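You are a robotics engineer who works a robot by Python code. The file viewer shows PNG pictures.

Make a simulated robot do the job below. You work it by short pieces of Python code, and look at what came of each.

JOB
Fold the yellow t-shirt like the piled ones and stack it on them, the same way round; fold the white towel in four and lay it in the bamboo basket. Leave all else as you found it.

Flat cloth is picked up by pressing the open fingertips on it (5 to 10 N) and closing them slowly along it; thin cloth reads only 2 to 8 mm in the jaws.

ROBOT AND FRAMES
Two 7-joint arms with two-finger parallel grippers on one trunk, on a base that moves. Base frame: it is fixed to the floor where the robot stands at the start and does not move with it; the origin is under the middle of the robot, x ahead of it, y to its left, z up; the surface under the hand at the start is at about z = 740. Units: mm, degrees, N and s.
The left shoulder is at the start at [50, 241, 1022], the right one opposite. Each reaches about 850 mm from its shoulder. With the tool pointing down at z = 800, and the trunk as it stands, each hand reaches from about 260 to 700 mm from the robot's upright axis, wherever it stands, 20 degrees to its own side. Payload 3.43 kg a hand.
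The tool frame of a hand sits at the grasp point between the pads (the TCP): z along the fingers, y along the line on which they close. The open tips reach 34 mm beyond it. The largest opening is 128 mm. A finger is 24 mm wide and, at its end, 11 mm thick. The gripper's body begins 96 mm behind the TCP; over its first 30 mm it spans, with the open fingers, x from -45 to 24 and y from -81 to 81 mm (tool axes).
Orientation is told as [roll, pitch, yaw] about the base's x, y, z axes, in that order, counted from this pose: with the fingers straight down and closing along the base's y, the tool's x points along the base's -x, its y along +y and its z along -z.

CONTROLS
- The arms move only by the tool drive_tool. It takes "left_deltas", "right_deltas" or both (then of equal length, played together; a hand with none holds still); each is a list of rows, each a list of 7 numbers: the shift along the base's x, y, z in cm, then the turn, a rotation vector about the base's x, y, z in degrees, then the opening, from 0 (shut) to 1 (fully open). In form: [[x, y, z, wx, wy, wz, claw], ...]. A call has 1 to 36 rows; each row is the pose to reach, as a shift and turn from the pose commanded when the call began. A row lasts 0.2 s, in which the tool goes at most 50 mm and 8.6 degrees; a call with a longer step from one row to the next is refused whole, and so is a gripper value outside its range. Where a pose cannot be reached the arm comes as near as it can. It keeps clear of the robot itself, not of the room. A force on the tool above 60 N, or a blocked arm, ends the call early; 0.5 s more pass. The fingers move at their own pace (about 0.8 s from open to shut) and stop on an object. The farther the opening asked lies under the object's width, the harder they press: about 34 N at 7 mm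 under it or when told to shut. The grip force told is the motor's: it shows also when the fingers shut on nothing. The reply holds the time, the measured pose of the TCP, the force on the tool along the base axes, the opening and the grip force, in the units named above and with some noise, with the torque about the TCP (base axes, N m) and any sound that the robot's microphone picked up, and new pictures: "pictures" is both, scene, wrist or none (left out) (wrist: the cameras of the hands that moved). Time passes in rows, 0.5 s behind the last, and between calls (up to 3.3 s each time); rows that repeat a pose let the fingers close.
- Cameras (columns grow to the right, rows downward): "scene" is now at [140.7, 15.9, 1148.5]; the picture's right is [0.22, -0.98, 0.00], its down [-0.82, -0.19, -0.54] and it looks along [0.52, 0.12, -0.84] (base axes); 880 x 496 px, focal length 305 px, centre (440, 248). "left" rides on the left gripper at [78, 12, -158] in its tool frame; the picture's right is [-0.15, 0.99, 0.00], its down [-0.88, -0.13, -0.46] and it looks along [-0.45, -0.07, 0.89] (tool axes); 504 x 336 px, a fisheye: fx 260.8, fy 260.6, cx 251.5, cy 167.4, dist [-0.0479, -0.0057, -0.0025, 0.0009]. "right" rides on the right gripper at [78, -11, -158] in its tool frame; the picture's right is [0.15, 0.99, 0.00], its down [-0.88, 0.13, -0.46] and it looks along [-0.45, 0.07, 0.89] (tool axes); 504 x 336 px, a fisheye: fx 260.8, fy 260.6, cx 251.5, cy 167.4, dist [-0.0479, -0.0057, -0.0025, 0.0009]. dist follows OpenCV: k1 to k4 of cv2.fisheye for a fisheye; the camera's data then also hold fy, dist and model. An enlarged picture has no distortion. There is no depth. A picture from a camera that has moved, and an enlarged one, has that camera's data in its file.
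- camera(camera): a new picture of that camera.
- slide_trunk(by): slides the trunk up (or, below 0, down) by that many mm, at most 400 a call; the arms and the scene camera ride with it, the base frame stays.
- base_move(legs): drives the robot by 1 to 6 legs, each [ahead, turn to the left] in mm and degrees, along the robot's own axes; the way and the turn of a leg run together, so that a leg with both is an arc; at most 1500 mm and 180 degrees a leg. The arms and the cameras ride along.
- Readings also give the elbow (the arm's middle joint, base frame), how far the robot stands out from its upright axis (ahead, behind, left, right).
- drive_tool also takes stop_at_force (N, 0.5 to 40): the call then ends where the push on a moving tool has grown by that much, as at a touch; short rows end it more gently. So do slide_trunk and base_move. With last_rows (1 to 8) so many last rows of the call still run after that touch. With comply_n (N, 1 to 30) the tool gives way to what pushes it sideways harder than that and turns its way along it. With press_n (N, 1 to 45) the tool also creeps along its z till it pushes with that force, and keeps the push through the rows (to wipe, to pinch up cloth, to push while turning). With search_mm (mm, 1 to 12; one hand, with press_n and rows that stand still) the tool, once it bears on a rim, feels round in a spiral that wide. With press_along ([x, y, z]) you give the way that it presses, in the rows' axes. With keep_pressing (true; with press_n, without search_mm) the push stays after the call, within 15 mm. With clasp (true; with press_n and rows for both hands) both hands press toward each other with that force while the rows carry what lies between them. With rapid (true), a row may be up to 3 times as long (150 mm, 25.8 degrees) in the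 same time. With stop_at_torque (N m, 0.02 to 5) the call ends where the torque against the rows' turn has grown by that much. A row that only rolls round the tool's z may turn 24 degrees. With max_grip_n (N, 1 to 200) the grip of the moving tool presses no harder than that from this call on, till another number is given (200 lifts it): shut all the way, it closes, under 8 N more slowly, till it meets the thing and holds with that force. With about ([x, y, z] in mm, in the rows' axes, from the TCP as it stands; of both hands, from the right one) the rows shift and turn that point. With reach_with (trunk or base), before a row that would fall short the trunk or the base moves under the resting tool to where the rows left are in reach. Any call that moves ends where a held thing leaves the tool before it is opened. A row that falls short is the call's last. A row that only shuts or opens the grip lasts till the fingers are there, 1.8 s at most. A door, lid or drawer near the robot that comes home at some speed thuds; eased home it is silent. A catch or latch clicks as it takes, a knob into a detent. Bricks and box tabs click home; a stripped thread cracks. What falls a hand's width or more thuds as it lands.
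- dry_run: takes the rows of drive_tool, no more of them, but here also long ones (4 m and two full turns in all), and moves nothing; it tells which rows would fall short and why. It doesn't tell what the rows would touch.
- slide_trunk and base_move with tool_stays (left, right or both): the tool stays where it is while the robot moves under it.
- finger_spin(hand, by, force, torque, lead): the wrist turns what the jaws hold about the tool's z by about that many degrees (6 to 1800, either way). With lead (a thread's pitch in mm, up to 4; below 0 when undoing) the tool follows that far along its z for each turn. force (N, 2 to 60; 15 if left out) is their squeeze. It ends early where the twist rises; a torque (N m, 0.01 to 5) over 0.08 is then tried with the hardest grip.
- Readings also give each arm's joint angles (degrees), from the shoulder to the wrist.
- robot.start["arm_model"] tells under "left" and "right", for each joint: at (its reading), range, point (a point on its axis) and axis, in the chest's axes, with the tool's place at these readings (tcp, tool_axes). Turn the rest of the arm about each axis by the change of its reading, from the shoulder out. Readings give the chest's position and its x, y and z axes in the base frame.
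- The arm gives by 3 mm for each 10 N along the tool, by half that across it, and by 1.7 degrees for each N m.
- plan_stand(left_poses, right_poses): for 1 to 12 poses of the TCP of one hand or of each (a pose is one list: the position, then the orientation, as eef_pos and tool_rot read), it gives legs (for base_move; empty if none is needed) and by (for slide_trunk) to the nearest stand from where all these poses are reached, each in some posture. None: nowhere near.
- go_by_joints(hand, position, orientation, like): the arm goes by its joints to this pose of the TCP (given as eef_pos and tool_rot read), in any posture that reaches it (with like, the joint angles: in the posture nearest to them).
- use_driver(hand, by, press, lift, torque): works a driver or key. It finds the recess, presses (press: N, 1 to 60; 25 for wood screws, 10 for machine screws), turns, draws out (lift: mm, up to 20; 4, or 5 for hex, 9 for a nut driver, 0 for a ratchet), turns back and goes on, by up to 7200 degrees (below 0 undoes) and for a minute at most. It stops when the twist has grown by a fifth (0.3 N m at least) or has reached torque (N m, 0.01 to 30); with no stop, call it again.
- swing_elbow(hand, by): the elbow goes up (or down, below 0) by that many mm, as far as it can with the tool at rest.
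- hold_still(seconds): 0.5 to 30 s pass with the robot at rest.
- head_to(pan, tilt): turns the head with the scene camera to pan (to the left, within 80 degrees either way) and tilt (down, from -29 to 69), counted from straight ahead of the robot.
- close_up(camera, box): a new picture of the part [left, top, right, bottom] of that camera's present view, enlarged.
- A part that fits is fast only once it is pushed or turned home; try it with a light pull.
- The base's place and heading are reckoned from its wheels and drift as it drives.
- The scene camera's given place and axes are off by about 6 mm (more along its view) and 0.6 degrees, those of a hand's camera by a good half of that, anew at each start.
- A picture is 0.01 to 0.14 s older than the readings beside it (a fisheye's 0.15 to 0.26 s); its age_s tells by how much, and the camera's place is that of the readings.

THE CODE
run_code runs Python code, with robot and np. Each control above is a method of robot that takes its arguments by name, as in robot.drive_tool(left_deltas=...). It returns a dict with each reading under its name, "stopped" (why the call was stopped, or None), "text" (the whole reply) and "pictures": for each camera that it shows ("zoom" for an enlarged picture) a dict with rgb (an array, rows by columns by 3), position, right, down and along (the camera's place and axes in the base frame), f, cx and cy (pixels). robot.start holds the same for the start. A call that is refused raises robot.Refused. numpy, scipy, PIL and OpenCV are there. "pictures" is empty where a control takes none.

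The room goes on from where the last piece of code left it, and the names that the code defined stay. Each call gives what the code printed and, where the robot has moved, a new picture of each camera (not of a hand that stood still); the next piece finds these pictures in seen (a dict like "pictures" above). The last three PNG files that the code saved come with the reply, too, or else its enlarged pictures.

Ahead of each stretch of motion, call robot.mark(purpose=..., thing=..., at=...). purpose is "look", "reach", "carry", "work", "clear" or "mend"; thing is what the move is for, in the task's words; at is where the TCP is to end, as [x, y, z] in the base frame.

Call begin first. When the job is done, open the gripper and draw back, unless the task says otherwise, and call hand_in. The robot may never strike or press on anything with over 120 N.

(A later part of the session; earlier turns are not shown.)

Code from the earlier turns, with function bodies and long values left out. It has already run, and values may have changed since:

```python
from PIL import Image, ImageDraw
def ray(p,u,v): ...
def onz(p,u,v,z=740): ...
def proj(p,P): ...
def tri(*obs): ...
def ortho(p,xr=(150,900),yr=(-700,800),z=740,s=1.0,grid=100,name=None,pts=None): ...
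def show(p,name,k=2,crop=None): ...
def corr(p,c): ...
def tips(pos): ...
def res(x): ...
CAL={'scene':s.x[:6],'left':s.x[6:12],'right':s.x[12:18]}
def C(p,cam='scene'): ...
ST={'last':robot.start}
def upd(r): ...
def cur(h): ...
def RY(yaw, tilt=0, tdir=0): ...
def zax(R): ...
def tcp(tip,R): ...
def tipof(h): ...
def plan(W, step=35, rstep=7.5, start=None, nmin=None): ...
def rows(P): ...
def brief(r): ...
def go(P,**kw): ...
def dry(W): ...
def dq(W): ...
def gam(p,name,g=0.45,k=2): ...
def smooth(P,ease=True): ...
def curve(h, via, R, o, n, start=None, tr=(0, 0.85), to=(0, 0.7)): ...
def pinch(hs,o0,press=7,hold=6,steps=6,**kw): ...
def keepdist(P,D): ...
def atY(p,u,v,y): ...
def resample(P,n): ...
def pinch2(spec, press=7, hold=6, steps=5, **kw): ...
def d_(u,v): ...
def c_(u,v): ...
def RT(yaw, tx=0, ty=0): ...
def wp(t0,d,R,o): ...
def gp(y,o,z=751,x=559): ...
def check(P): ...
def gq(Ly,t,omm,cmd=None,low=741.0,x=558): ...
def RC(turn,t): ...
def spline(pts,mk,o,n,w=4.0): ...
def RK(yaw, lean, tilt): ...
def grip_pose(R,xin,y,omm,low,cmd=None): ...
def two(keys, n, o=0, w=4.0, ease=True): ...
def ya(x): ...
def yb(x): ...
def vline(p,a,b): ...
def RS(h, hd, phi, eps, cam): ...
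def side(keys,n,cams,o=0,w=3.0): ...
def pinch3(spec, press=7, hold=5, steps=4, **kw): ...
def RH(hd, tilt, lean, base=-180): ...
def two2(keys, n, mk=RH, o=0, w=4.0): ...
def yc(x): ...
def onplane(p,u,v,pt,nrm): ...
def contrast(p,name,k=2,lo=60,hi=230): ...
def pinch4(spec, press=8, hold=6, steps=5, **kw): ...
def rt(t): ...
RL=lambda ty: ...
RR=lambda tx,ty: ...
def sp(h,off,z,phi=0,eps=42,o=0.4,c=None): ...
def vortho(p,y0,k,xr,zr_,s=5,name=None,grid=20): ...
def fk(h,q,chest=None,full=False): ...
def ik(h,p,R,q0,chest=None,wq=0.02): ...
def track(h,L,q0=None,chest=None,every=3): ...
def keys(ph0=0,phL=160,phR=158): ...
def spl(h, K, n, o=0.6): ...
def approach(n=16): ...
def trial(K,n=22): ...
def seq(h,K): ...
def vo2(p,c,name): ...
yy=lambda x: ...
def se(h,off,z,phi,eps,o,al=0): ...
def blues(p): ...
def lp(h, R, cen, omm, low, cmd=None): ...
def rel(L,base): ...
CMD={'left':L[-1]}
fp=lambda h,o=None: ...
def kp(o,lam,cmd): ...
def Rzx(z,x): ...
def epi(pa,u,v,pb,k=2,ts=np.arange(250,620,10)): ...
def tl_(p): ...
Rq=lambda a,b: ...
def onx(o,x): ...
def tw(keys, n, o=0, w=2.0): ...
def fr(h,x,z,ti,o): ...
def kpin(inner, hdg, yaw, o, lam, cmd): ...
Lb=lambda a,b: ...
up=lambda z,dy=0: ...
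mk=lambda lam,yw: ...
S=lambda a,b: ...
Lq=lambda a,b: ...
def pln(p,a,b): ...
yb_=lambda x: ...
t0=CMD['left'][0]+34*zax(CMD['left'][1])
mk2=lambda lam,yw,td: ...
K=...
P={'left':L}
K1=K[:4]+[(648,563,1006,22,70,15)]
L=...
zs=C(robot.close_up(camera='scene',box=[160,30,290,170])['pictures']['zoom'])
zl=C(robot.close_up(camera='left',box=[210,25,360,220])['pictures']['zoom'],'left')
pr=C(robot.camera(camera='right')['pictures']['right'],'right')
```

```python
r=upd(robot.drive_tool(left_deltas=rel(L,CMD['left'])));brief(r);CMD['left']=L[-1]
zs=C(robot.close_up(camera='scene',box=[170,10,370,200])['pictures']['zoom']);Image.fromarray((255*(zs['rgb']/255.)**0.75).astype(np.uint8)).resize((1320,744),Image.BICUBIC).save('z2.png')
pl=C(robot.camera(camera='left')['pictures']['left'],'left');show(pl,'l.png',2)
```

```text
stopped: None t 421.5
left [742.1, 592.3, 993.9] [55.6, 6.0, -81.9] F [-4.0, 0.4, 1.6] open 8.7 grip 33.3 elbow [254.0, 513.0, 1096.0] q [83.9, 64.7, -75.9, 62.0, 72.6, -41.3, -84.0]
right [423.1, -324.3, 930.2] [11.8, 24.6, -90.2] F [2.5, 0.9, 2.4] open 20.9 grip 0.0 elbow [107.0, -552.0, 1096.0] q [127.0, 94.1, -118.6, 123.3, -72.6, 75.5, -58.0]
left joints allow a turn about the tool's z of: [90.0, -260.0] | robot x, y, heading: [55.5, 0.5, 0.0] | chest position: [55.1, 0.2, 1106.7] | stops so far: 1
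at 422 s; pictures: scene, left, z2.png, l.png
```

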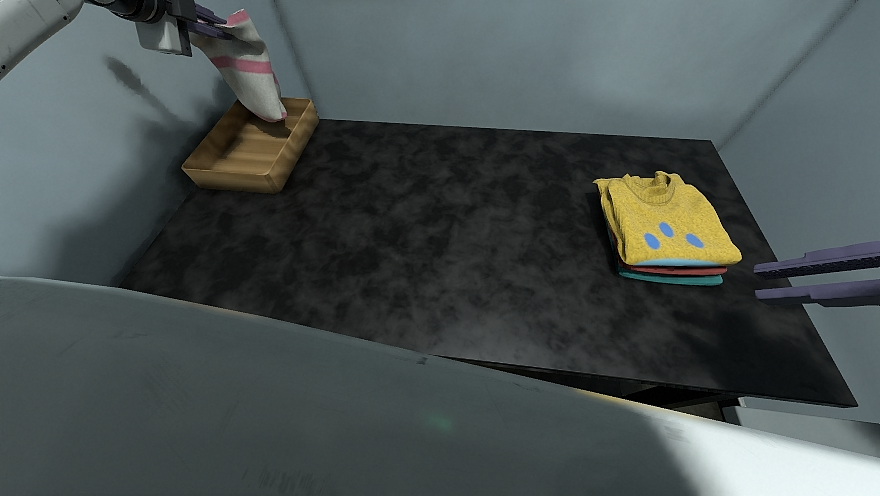

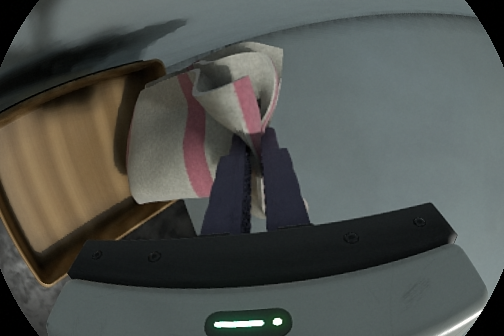

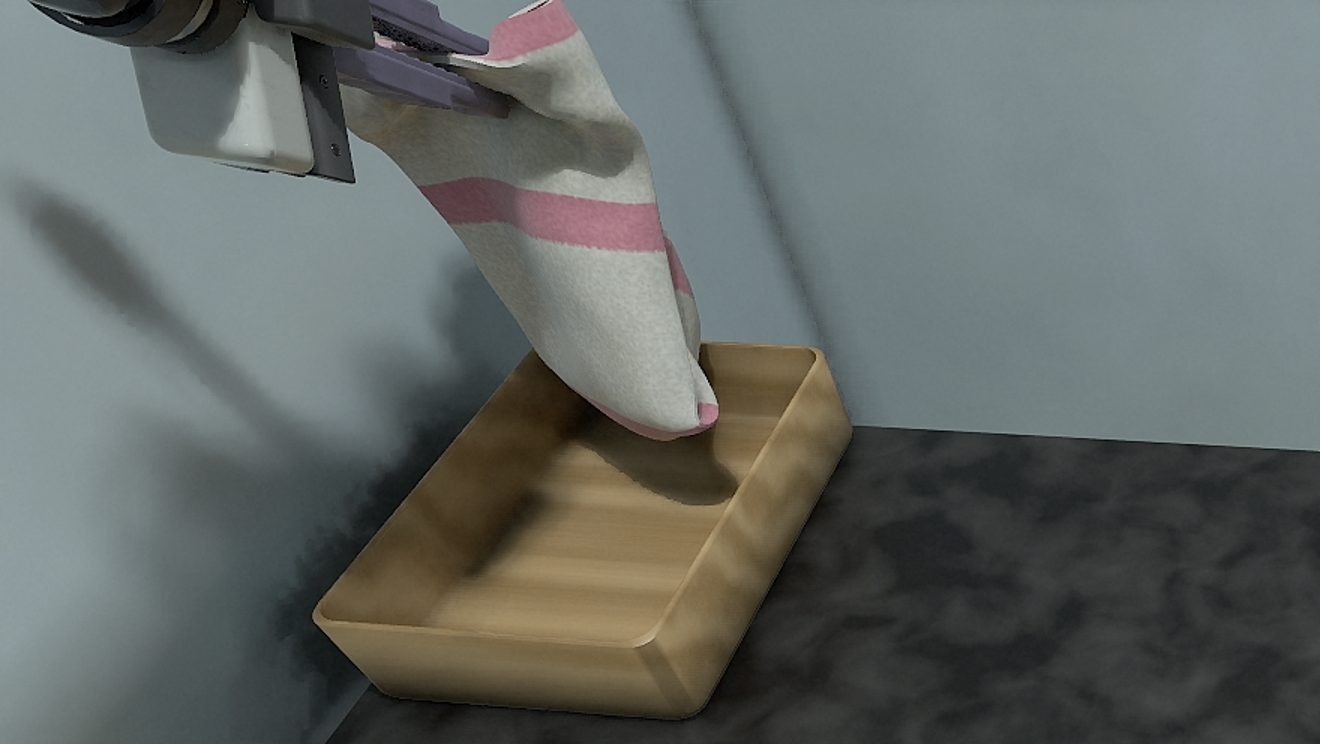

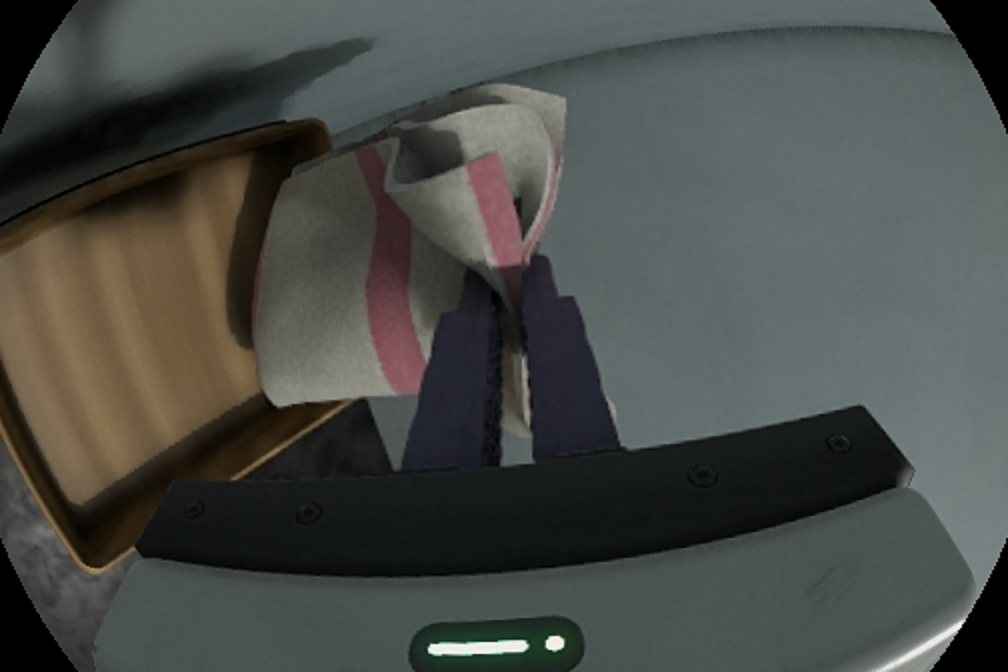

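```python
ps=C2=None
r1=robot.camera(camera='scene'); r2=robot.camera(camera='left')
ps=r1['pictures']['scene']; pl=r2['pictures']['left']
from PIL import Image
Image.fromarray(ps['rgb']).resize((1760,992),Image.LANCZOS).save('s.png')
Image.fromarray(pl['rgb']).resize((1260,840),Image.LANCZOS).save('l.png')
print(cur('left')); print(CMD['left']); print(tipof('left'))
```

```text
(array([742.1, 592.3, 993.9]), Rotation.from_matrix(array([[ 0.1,  0.6, -0.8],
                            [-1. , -0. , -0.2],
                            [-0.1,  0.8,  0.6]])), 0.06796875)
(array([742.4, 592.1, 994. ]), Rotation.from_matrix(array([[ 0.1,  0.6, -0.8],
                            [-1. , -0. , -0.2],
                            [-0.1,  0.8,  0.6]])), 0)
[769.6 598.2 974.8]
at 424 s; pictures: s.png, l.png
```

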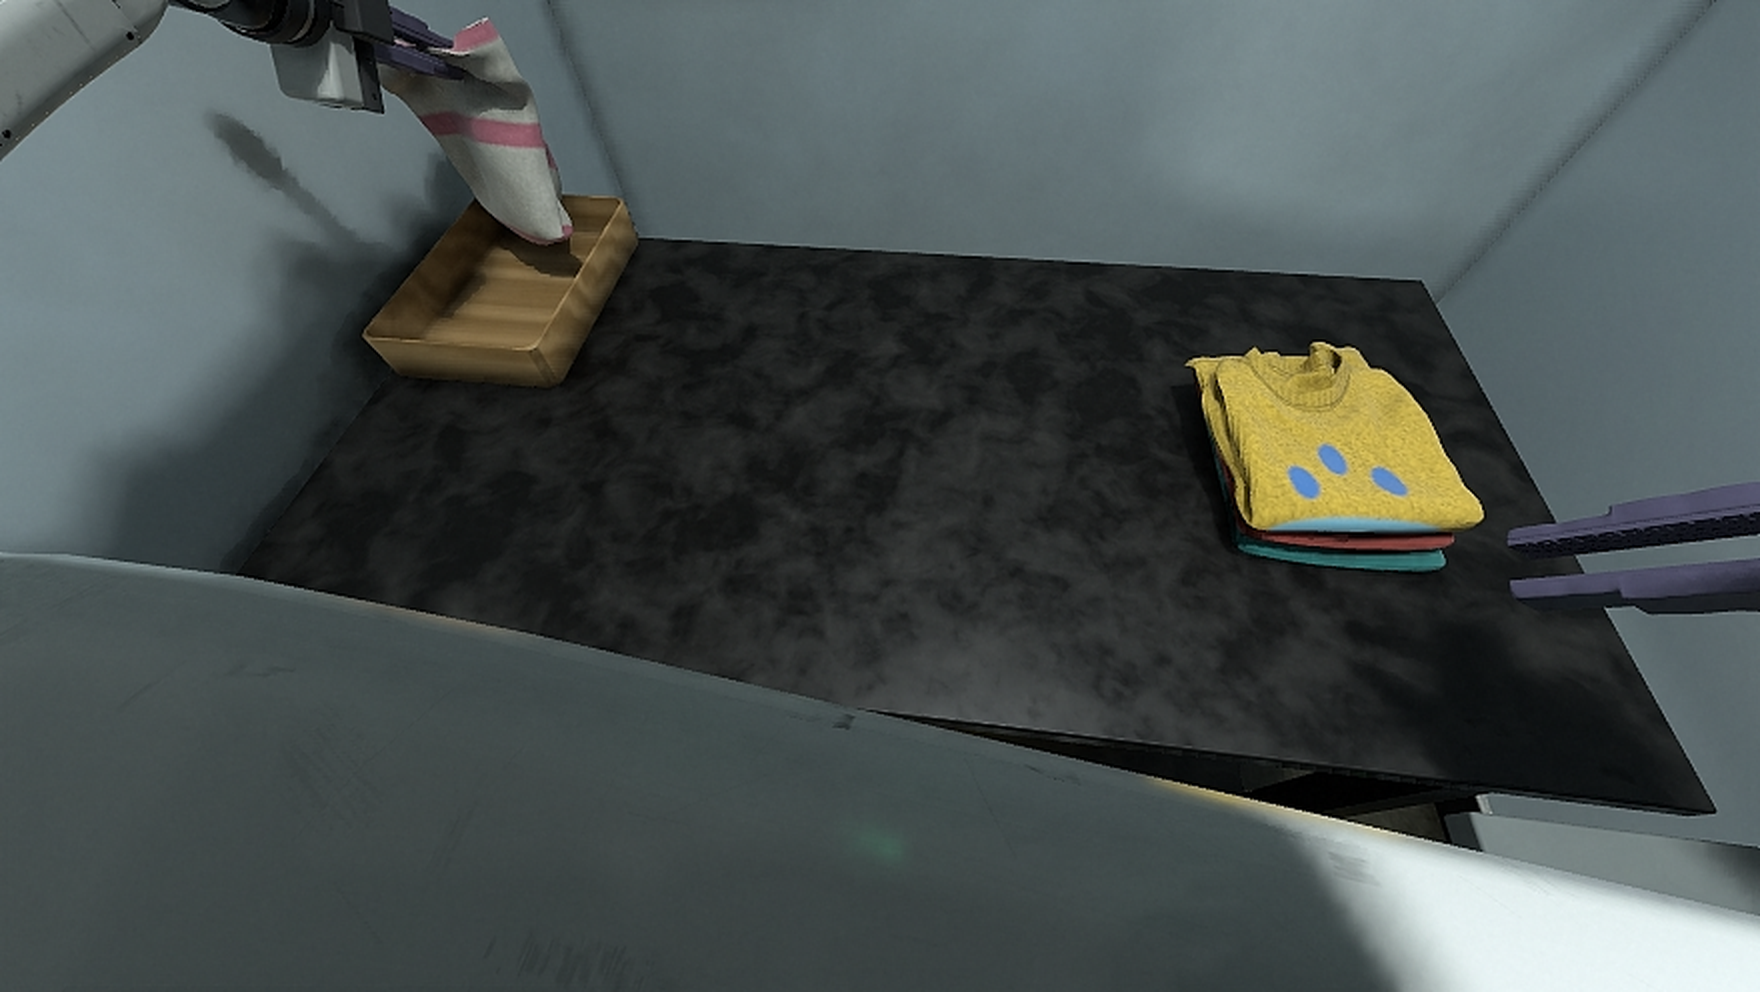

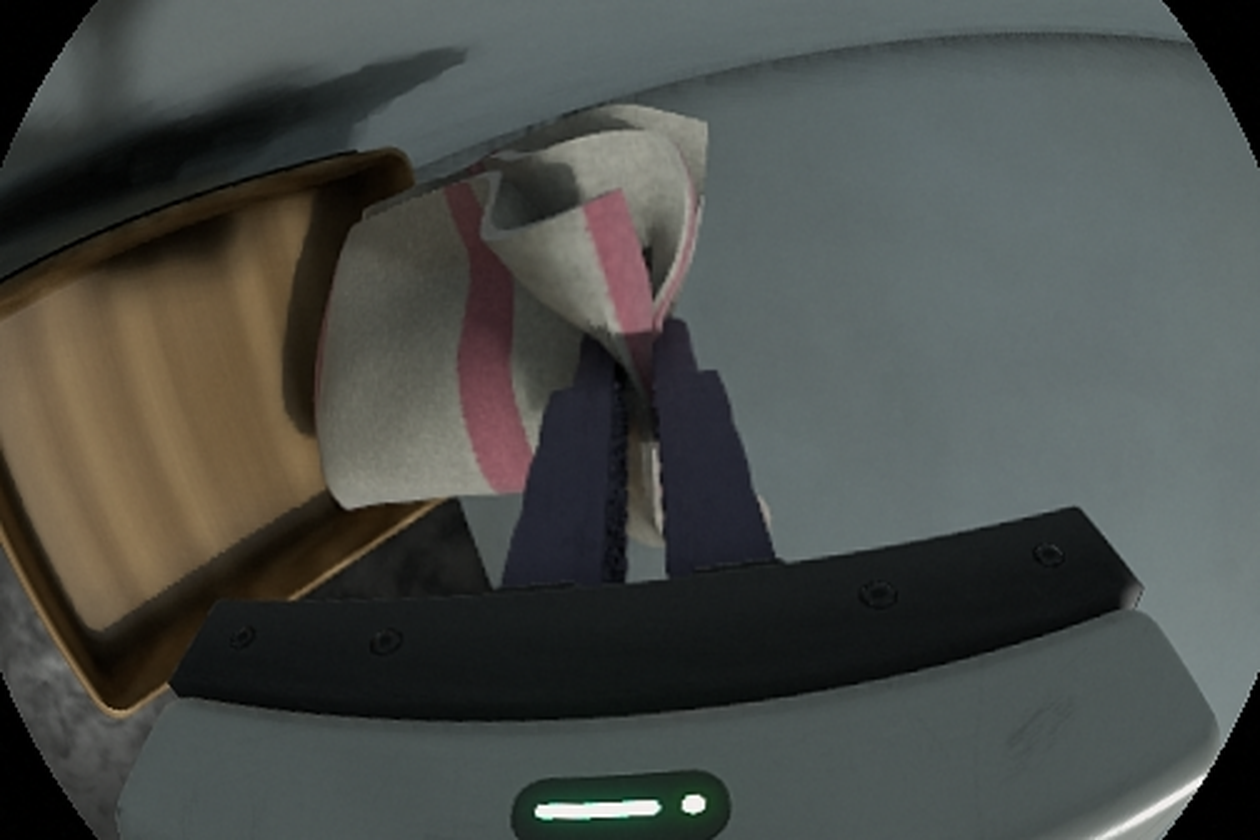

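```python
z=robot.close_up(camera='scene',box=[170,0,330,135])['pictures']['zoom']
Image.fromarray(z['rgb']).save('z.png'); print(z['rgb'].shape)
z2=robot.close_up(camera='left',box=[110,20,340,230])['pictures']['zoom']
Image.fromarray(z2['rgb']).save('z2.png'); print(z2['rgb'].shape)
PS=C(ps); 
try: PL=C(pl,'left')
except Exception as e: print(e); PL=pl
print(CAL.keys())
# F2 corners
print(tri((PS,570/2,234/2),(PL,345/2.5,506/2.5)))
print(tri((PS,478/2,200/2),(PL,355/2.5,226/2.5)))
```

```text
(496, 880, 3)
(504, 504, 3)
dict_keys(['scene', 'left', 'right'])
(array([737.5, 531. , 807.9]), [2.9, 2.9])
(array([770.1, 664.9, 818.3]), [0.6, 0.6])
at 424 s; pictures: z.png, z2.png
```

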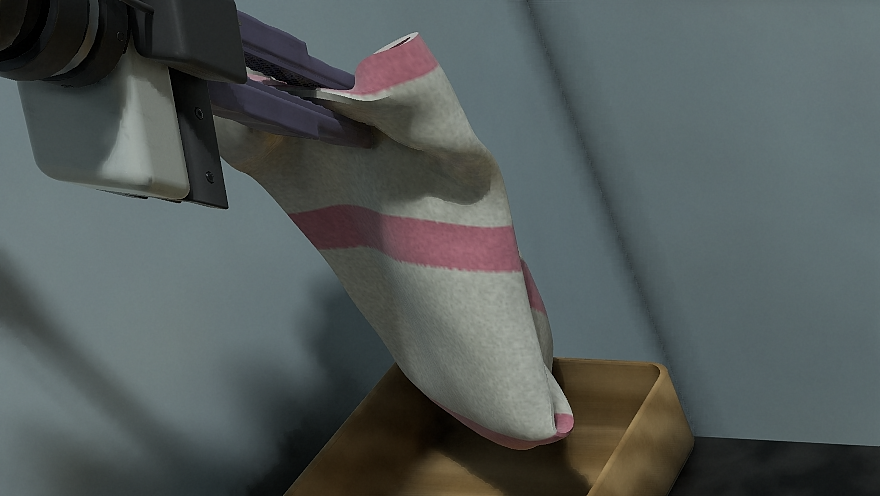

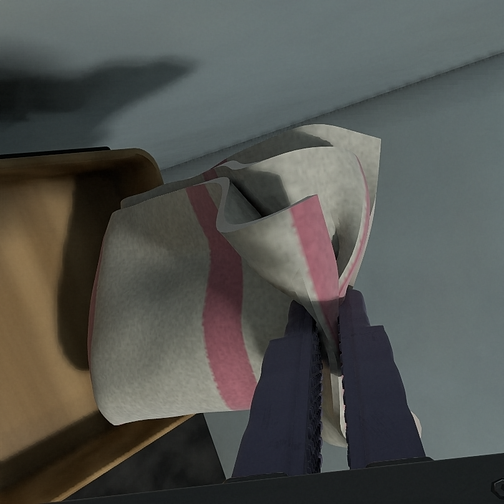

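```python
Z=C(z);Z2=C(z2,'left')
for nm,a,b in [('right low',(553,436),(112,423)),('right low2',(548,440),(104,416)),('left low',(402,370),(114,209)),('left low2',(415,385),(108,215)),
  ('stripe right lower',(521,270),(226,410)),('stripe left lower',(320,248),(185,187)),('stripe left upper',(290,213),(208,181))]:
    print(nm,tri((Z,*a),(Z2,*b)))
print(ST['last']['left_opening'])
I=ortho(PL,xr=(520,880),yr=(450,740),z=745,s=2.5,grid=50,name='o.png')
```

```text
right low (array([731.4, 534.7, 811.1]), [1.2, 1.2])
right low2 (array([730.1, 539.8, 807.6]), [0.4, 0.4])
left low (array([772.5, 667.3, 814.6]), [0.3, 0.3])
left low2 (array([773.4, 665. , 803.6]), [0.4, 0.4])
stripe right lower (array([769.5, 538. , 890.2]), [3.4, 3.4])
stripe left lower (array([767.6, 667.5, 895.8]), [0.4, 0.4])
stripe left upper (array([762.4, 666.7, 919. ]), [1.4, 1.4])
8.7
at 424 s; pictures: o.png
```

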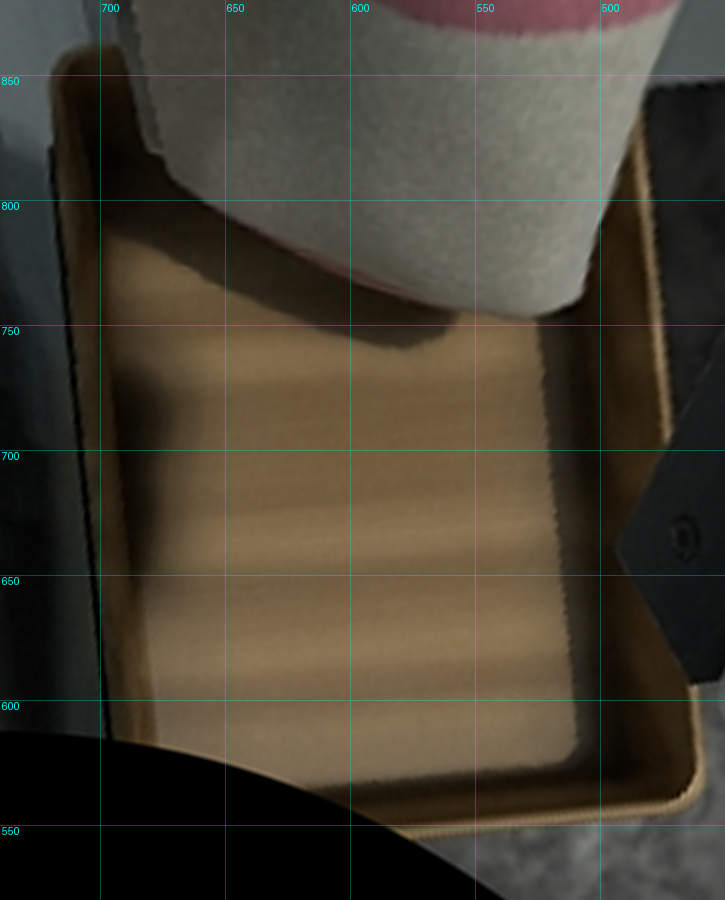

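```python
t0=tipof('left')
keys=[((769.6,598.2,974.8),56,-85,12),((792,599.5,958),56,-74,22),((814,601,930),56,-65,30)]
L=spline(keys,mk2,0,9)
ok=check({'left':L})
if ok:
    robot.mark(purpose='carry',thing='white towel',at=[float(v) for v in L[-1][0]])
    r=upd(robot.drive_tool(left_deltas=rel(L+[L[-1]],CMD['left'])));brief(r);CMD['left']=L[-1]
    z=robot.close_up(camera='scene',box=[170,0,400,200])['pictures']['zoom']
    pl=robot.camera(camera='left')['pictures']['left']
    Image.fromarray(z['rgb']).save('z.png'); show(pl,'l.png',2)
    ortho(C(pl,'left'),xr=(520,880),yr=(450,740),z=755,s=2.5,grid=50,name='o.png')
```

```text
left 9 max step 10.0 max turn 2.6
every row is in reach
stopped: None t 426.0
left [789.4, 586.2, 948.1] [56.2, 4.3, -62.6] F [-5.2, 2.6, 1.0] open 8.4 grip 34.1 elbow [320.0, 464.0, 1080.0] q [81.9, 49.4, -78.9, 49.3, 46.4, -43.8, -49.7]
right [423.1, -324.3, 930.4] [11.8, 24.6, -90.2] F [2.3, 1.0, 2.2] open 20.9 grip 0.2 elbow [107.0, -552.0, 1096.0] q [127.0, 94.1, -118.7, 123.2, -72.6, 75.5, -58.0]
left joints allow a turn about the tool's z of: [130.0, -300.0] | robot x, y, heading: [55.5, 0.5, 0.0] | chest position: [55.1, 0.2, 1106.8] | stops so far: 1
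at 426 s; pictures: scene, left, z.png, l.png, o.png
```

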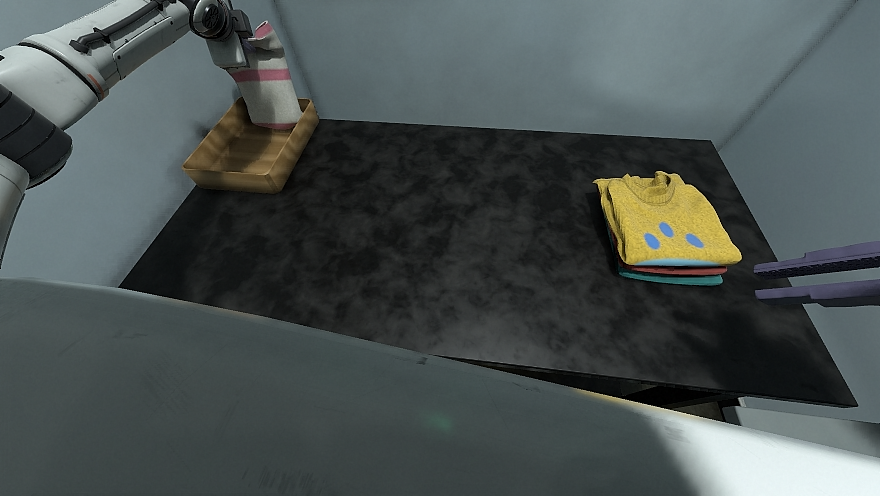

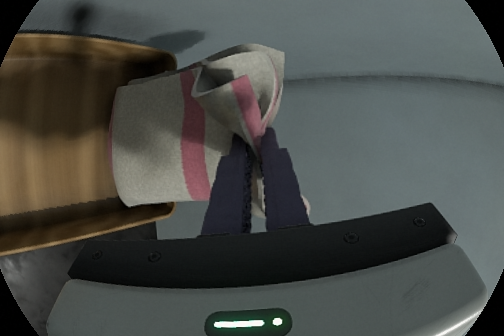

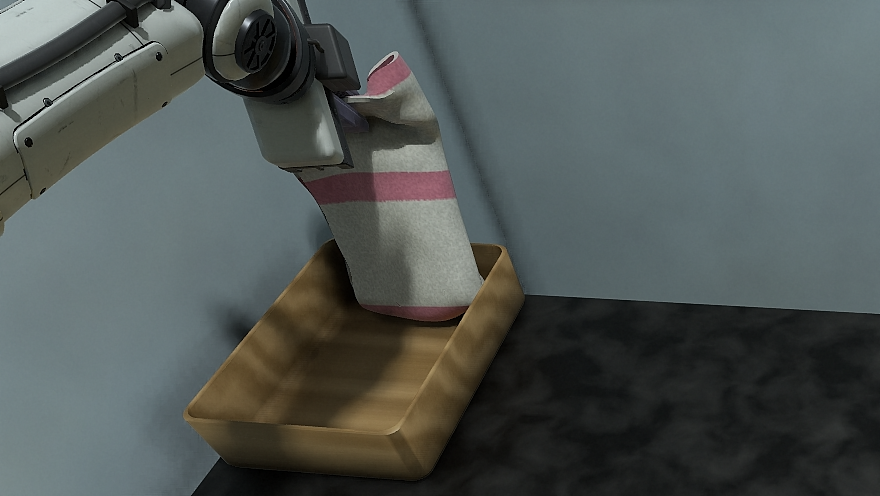

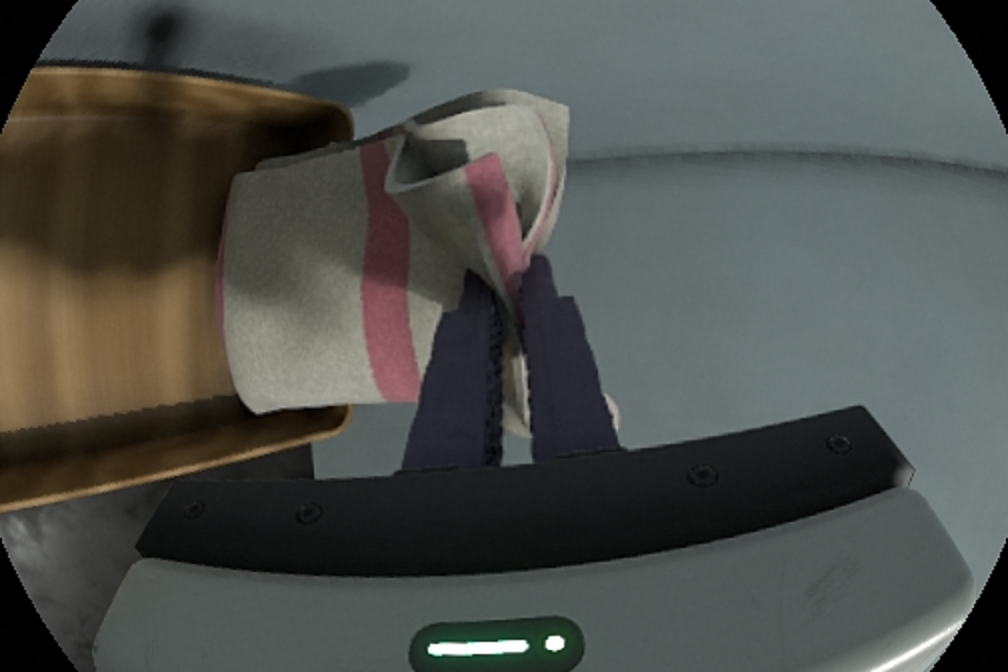

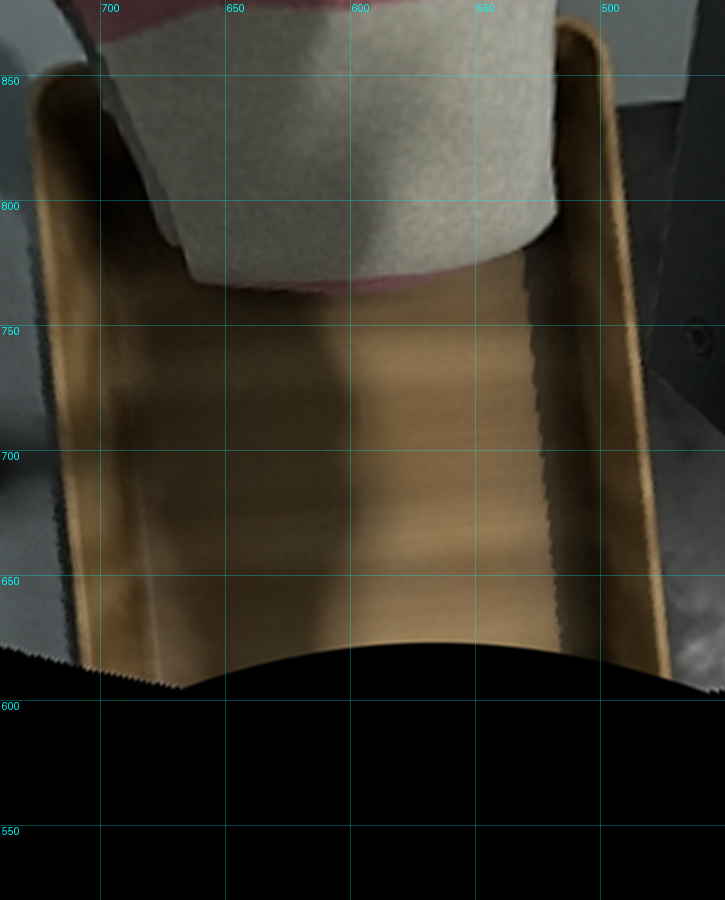

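```python
Z=C(z);PL=C(pl,'left')
for nm,a,b in [('right low',(470,303),(254/2,412/2)),('left low',(358,301),(234/2,178/2)),('mid pink edge',(410,306),(222/2,285/2)),
  ('stripe right lower',(456,198),(381/2,400/2)),('stripe right upper',(449,171),(419/2,400/2)),('stripe left lower',(319,205),(360/2,148/2))]:
    print(nm,tri((Z,*a),(PL,*b)))
for u,v in [(365,308),(400,317),(440,321),(462,315)]:
    o,d=ray(Z,u,v); print([ (o+d*(x-o[0])/d[0]).round() for x in (770,780,790)])
z3=robot.close_up(camera='scene',box=[215,40,335,150])['pictures']['zoom'];Image.fromarray(z3['rgb']).save('z3.png')
```

```text
right low (array([775.8, 527.4, 777.4]), [6.7, 6.7])
left low (array([764. , 658.1, 764.6]), [0.6, 0.6])
mid pink edge (array([762.6, 595.7, 768. ]), [0.6, 0.6])
stripe right lower (array([824.2, 539.5, 847.9]), [2.4, 2.4])
stripe right upper (array([833.2, 542. , 867.7]), [3.0, 3.0])
stripe left lower (array([791.7, 664.9, 849.8]), [1.5, 1.5])
[array([770., 662., 751.]), array([780., 673., 743.]), array([790., 684., 734.])]
[array([770., 624., 745.]), array([780., 635., 737.]), array([790., 645., 728.])]
[array([770., 577., 747.]), array([780., 586., 739.]), array([790., 596., 730.])]
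[array([770., 546., 759.]), array([780., 555., 750.]), array([790., 564., 742.])]
at 427 s; pictures: z3.png
```

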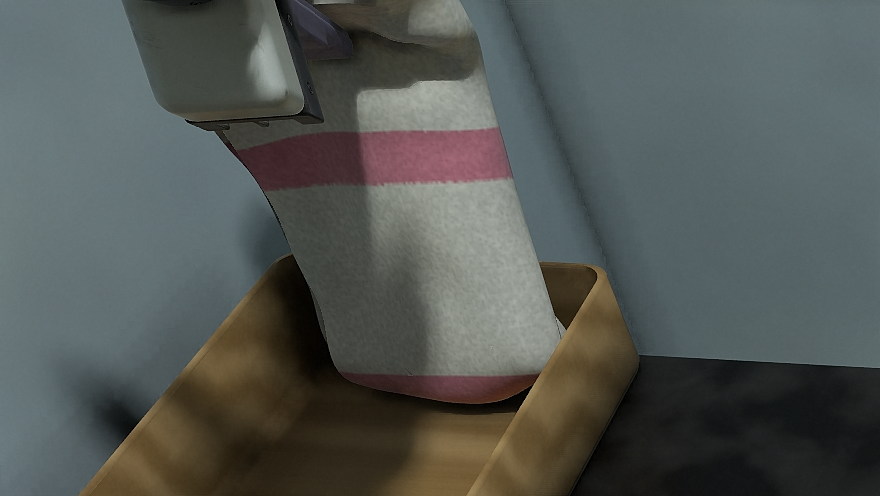

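```python
keys=[((814,601,930),56,-65,30),((796,601,906),58,-70,24),((768,599,878),58,-76,18),((736,596,849),56,-82,12),((704,593.5,820),50,-85,8),((679,591,794),44,-85,6),((664,590,776),40,-85,5)]
L=spline(keys,mk2,0,20)
ok=check({'left':L})
if ok:
    robot.mark(purpose='carry',thing='white towel',at=[float(v) for v in L[-1][0]])
    r=upd(robot.drive_tool(left_deltas=rel(L,CMD['left'])));brief(r);CMD['left']=L[-1]
    z=robot.close_up(camera='scene',box=[150,40,380,220])['pictures']['zoom']
    pl=robot.camera(camera='left')['pictures']['left']
    Image.fromarray(z['rgb']).save('z.png'); show(pl,'l.png',2)
    ortho(C(pl,'left'),xr=(520,880),yr=(450,740),z=765,s=2.5,grid=50,name='o.png')
```

```text
left 20 max step 13.0 max turn 2.3
every row is in reach
stopped: None t 431.2
left [642.4, 587.8, 801.9] [40.1, 0.2, -84.9] F [-2.1, 2.1, 2.6] open 8.4 grip 34.5 elbow [206.0, 532.0, 1070.0] q [68.0, 73.2, -84.7, 69.2, 88.3, -32.9, -88.3]
right [423.0, -324.4, 930.4] [11.9, 24.7, -90.2] F [2.2, 1.2, 2.3] open 20.9 grip 0.1 elbow [107.0, -552.0, 1098.0] q [126.8, 94.2, -118.9, 123.3, -72.8, 75.1, -58.2]
left joints allow a turn about the tool's z of: [80.0, -260.0] | robot x, y, heading: [55.5, 0.5, 0.0] | chest position: [55.0, 0.1, 1108.9] | stops so far: 1
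at 431 s; pictures: scene, left, z.png, l.png, o.png
```

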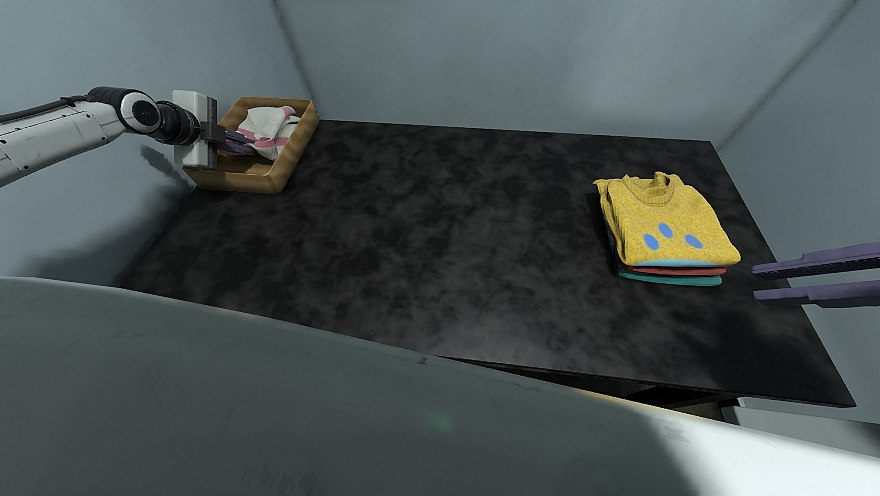

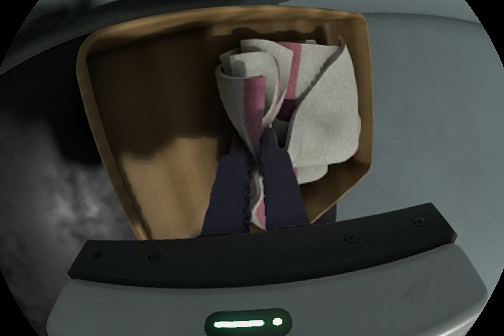

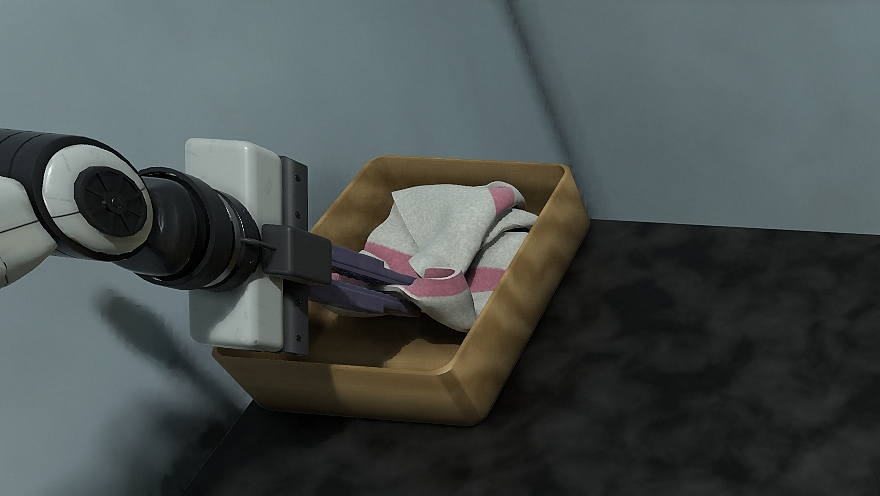

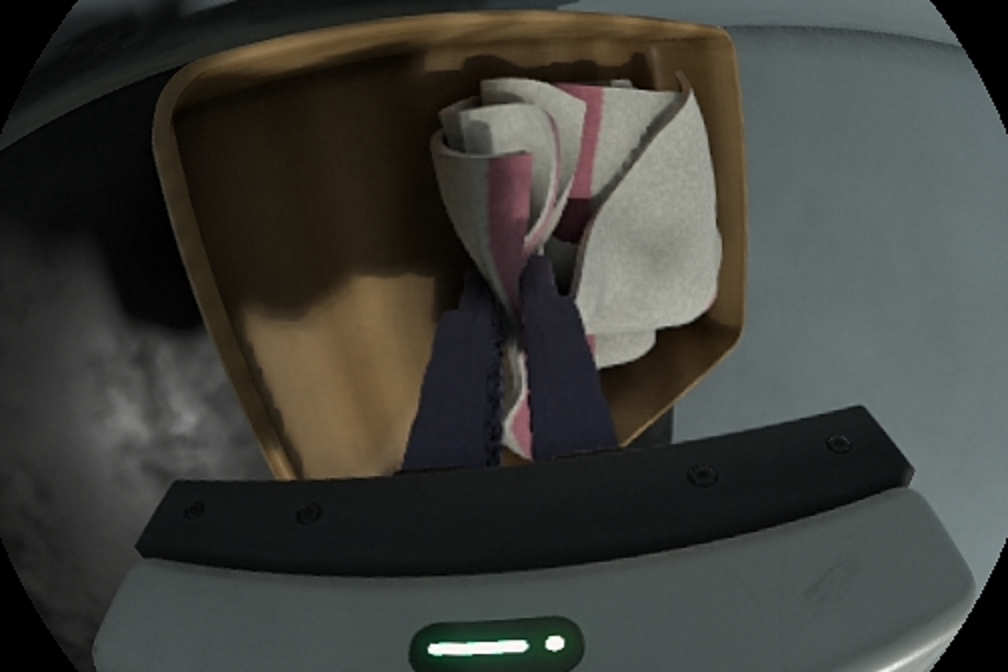

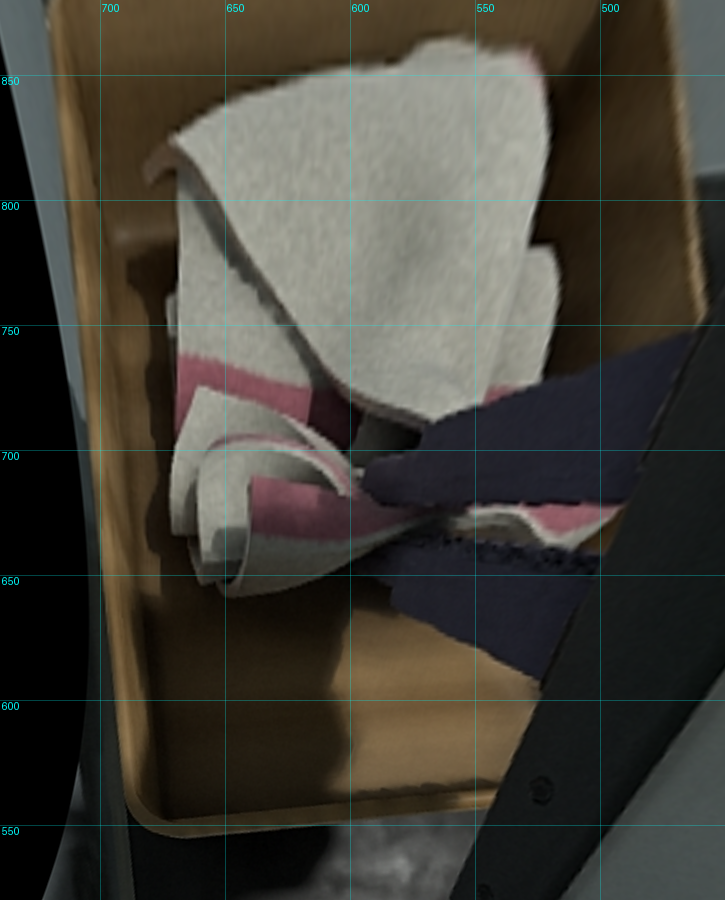

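```python
z=robot.close_up(camera='scene',box=[215,88,320,175])['pictures']['zoom']
z2=robot.close_up(camera='left',box=[200,15,380,195])['pictures']['zoom']
Image.fromarray(z['rgb']).resize((1760,992),Image.BICUBIC).save('z.png'); Image.fromarray(z2['rgb']).resize((1008,1008),Image.BICUBIC).save('z2.png')
Z=C(z);Z2=C(z2,'left')
```

```text
at 431 s; pictures: z.png, z2.png
```

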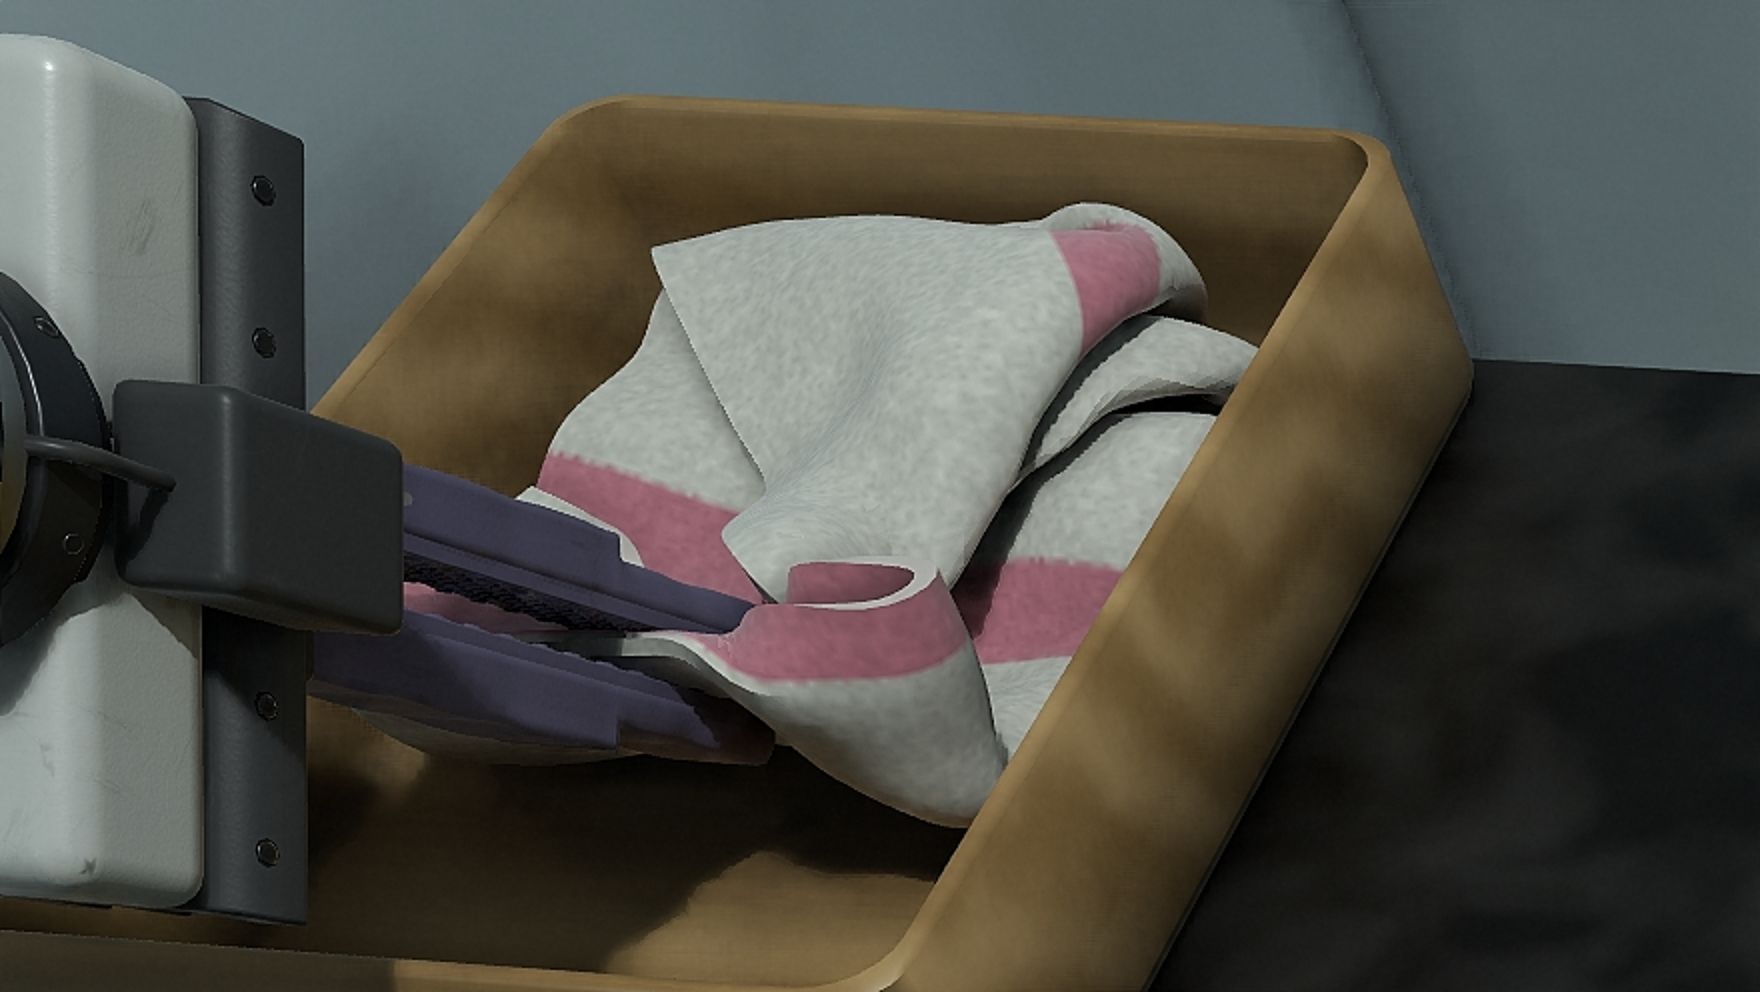

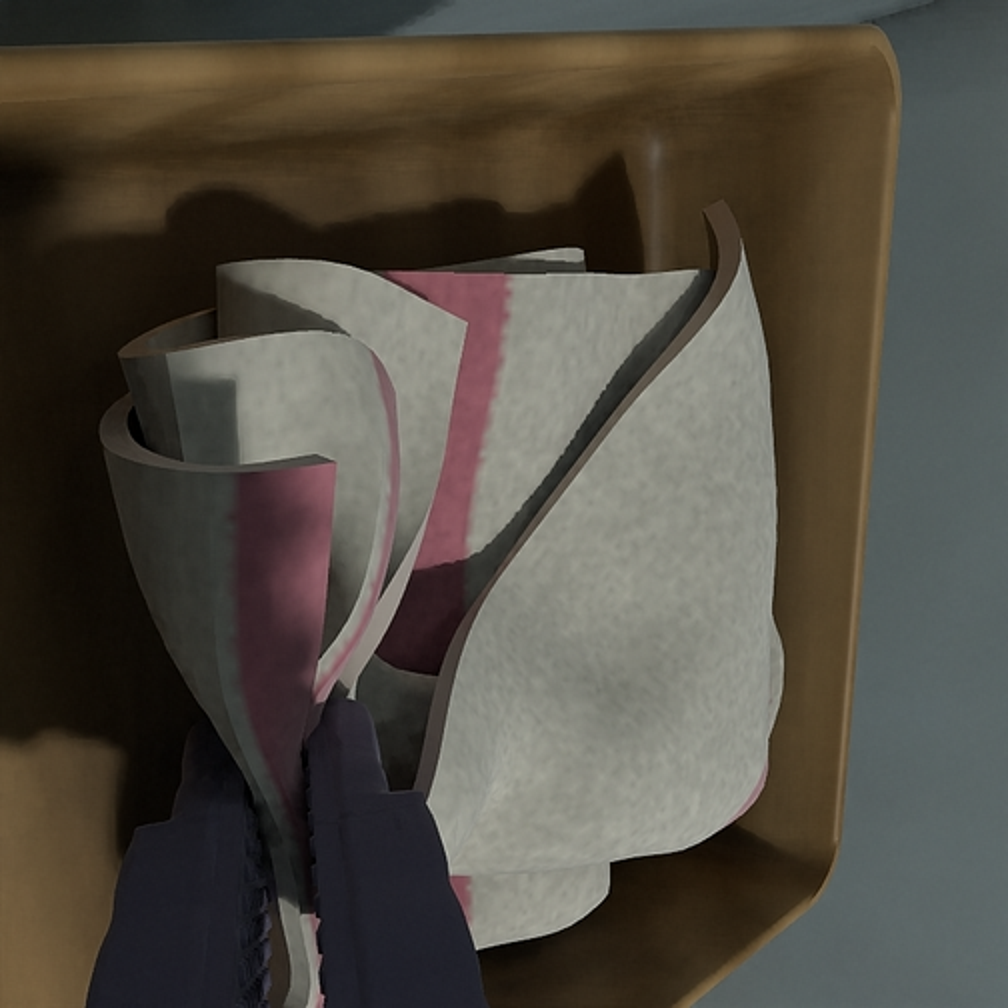

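```python
def T2(nm,a,b): print(nm,tri((Z,a[0]/2,a[1]/2),(Z2,b[0]/2,b[1]/2)))
T2('L4 corner',(655,248),(722,200))
T2('L3 corner',(530,487),(467,322))
T2('L3 stripe far left',(548,452),(512,275))
T2('L4 pink patch near',(1083,357),(738,820))
T2('L4 pink patch far',(1053,231),(766,768))
T2('right stripe far edge',(1015,558),(470,878))
T2('L4 edge low',(765,480),(462,640))
T2('L4 edge mid',(722,533),(432,770))
T2('L3 left edge far',(660,290),(700,270))
T2('F2 right',(1255,350),(610,880))
for nm,u,v in [('F2 left',583,250),('F2 right',610,880),('L1 corner',335,462),('L2 hook',120,355),('L1 hook',102,430),('L3 hook',217,265)]:
    print(nm,[onz(Z2,u/2,v/2,zz).round() for zz in (752,765,780,795)])
```

```text
L4 corner (array([791.3, 680.1, 778.8]), [0.0, 0.0])
L3 corner (array([709.6, 660. , 778.9]), [1.1, 1.1])
L3 stripe far left (array([724.8, 667.3, 776. ]), [1.4, 1.4])
L4 pink patch near (array([765.2, 552.4, 797.5]), [10.2, 10.2])
L4 pink patch far (array([782.3, 562.7, 804.1]), [1.1, 1.1])
right stripe far edge (array([714.2, 549.8, 774. ]), [1.5, 1.5])
L4 edge low (array([712.3, 603.8, 780.8]), [3.6, 3.6])
L4 edge mid (array([683.1, 587.9, 795.3]), [0.5, 0.5])
L3 left edge far (array([774.4, 666.4, 783. ]), [1.7, 1.7])
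F2 right (array([780.1, 526.4, 773.6]), [5.5, 5.5])
F2 left [array([781., 674., 752.]), array([763., 673., 765.]), array([743., 671., 780.]), array([722., 669., 795.])]
F2 right [array([802., 512., 752.]), array([783., 523., 765.]), array([761., 535., 780.]), array([738., 547., 795.])]
L1 corner [array([703., 638., 752.]), array([691., 639., 765.]), array([677., 640., 780.]), array([663., 642., 795.])]
L2 hook [array([656., 659., 752.]), array([647., 659., 765.]), array([637., 659., 780.]), array([628., 658., 795.])]
L1 hook [array([650., 648., 752.]), array([642., 649., 765.]), array([633., 649., 780.]), array([624., 650., 795.])]
L3 hook [array([678., 672., 752.]), array([668., 671., 765.]), array([656., 669., 780.]), array([644., 668., 795.])]
at 431 s; pictures: none, as the robot has not moved
```

```python
keys=[((664,590,776),40,-85,5),((660,589.5,773),33,-85,5),((640,588,770),22,-85,5),((618,586,772),14,-85,5),((607,585,790),12,-85,5),((612,588,825),18,-82,8),((640,596,860),28,-76,16)]
L=spline(keys,mk2,0.27,18)
L0=[(CMD['left'][0],CMD['left'][1],0.2),(CMD['left'][0],CMD['left'][1],0.27)]
L=L0+L
def rimclear(L):
    # least distance of finger/body outline to near rim line (in the basket's x-z plane)
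    m=[]
    for p,R,o in L:
        tip=p+34*zax(R);yv=R.apply([0,1,0]);xv=R.apply([1,0,0]);zv=zax(R);h=o*64
        pts=[]
        for s in(-1,1):
            for b,t in[(0,11),(12,13),(24,14),(26,21),(50,23),(80,27),(110,30),(128,30)]:
                for w in(-12,12): pts.append(tip-b*zv+s*(h+t)*yv+w*xv)
            for b in(130,160,190):
                for w in(-45,24):
                    for yy in(30,55,81): pts.append(tip-b*zv+s*yy*yv+w*xv)
        P=np.array(pts);c,s_=np.cos(np.radians(5)),np.sin(np.radians(5))
        u=(P[:,0]-691)*c+(P[:,1]-592)*s_;v=-(P[:,0]-691)*s_+(P[:,1]-592)*c
        du=np.abs(u)-135;dv=np.abs(v)-96.5
        sd=np.where((du>0)|(dv>0),np.hypot(np.maximum(du,0),np.maximum(dv,0)),-np.maximum(du,dv))-2.5
        m.append(np.hypot(np.maximum(sd,0),np.maximum(P[:,2]-799,0)).min())
    return np.round(m)
print(rimclear(L))
ok=check({'left':L})
if ok and rimclear(L).min()>4:
    robot.mark(purpose='clear',thing='white towel',at=[float(v) for v in L[-1][0]])
    r=upd(robot.drive_tool(left_deltas=rel(L,CMD['left'])));brief(r);CMD['left']=L[-1]
    z=robot.close_up(camera='scene',box=[170,80,330,200])['pictures']['zoom']
    pl=robot.camera(camera='left')['pictures']['left']
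    Image.fromarray(z['rgb']).resize((1760,992),Image.BICUBIC).save('z.png'); show(pl,'l.png',2)
    ortho(C(pl,'left'),xr=(520,880),yr=(450,740),z=768,s=2.5,grid=50,name='o.png')
```

```text
[27. 22. 24. 25. 27. 28. 28. 28. 22. 16. 13.  9. 19. 26. 34. 43. 52. 60. 67. 73.]
left 20 max step 16.3 max turn 4.0
every row is in reach
stopped: None t 436.4
left [624.9, 591.4, 890.4] [27.8, 0.7, -75.9] F [-2.7, 3.3, 2.7] open 34.4 grip 0.1 elbow [220.0, 530.0, 1100.0] q [85.9, 71.9, -85.8, 69.6, 81.9, -62.8, -76.8]
right [423.1, -324.5, 930.4] [11.9, 24.7, -90.2] F [2.7, 0.8, 2.0] open 20.9 grip 0.1 elbow [107.0, -552.0, 1097.0] q [127.0, 94.1, -118.7, 123.2, -72.6, 75.4, -58.1]
left joints allow a turn about the tool's z of: [90.0, -250.0] | robot x, y, heading: [55.5, 0.5, 0.0] | chest position: [55.0, -0.0, 1107.1] | stops so far: 1
at 436 s; pictures: scene, left, z.png, l.png, o.png
```

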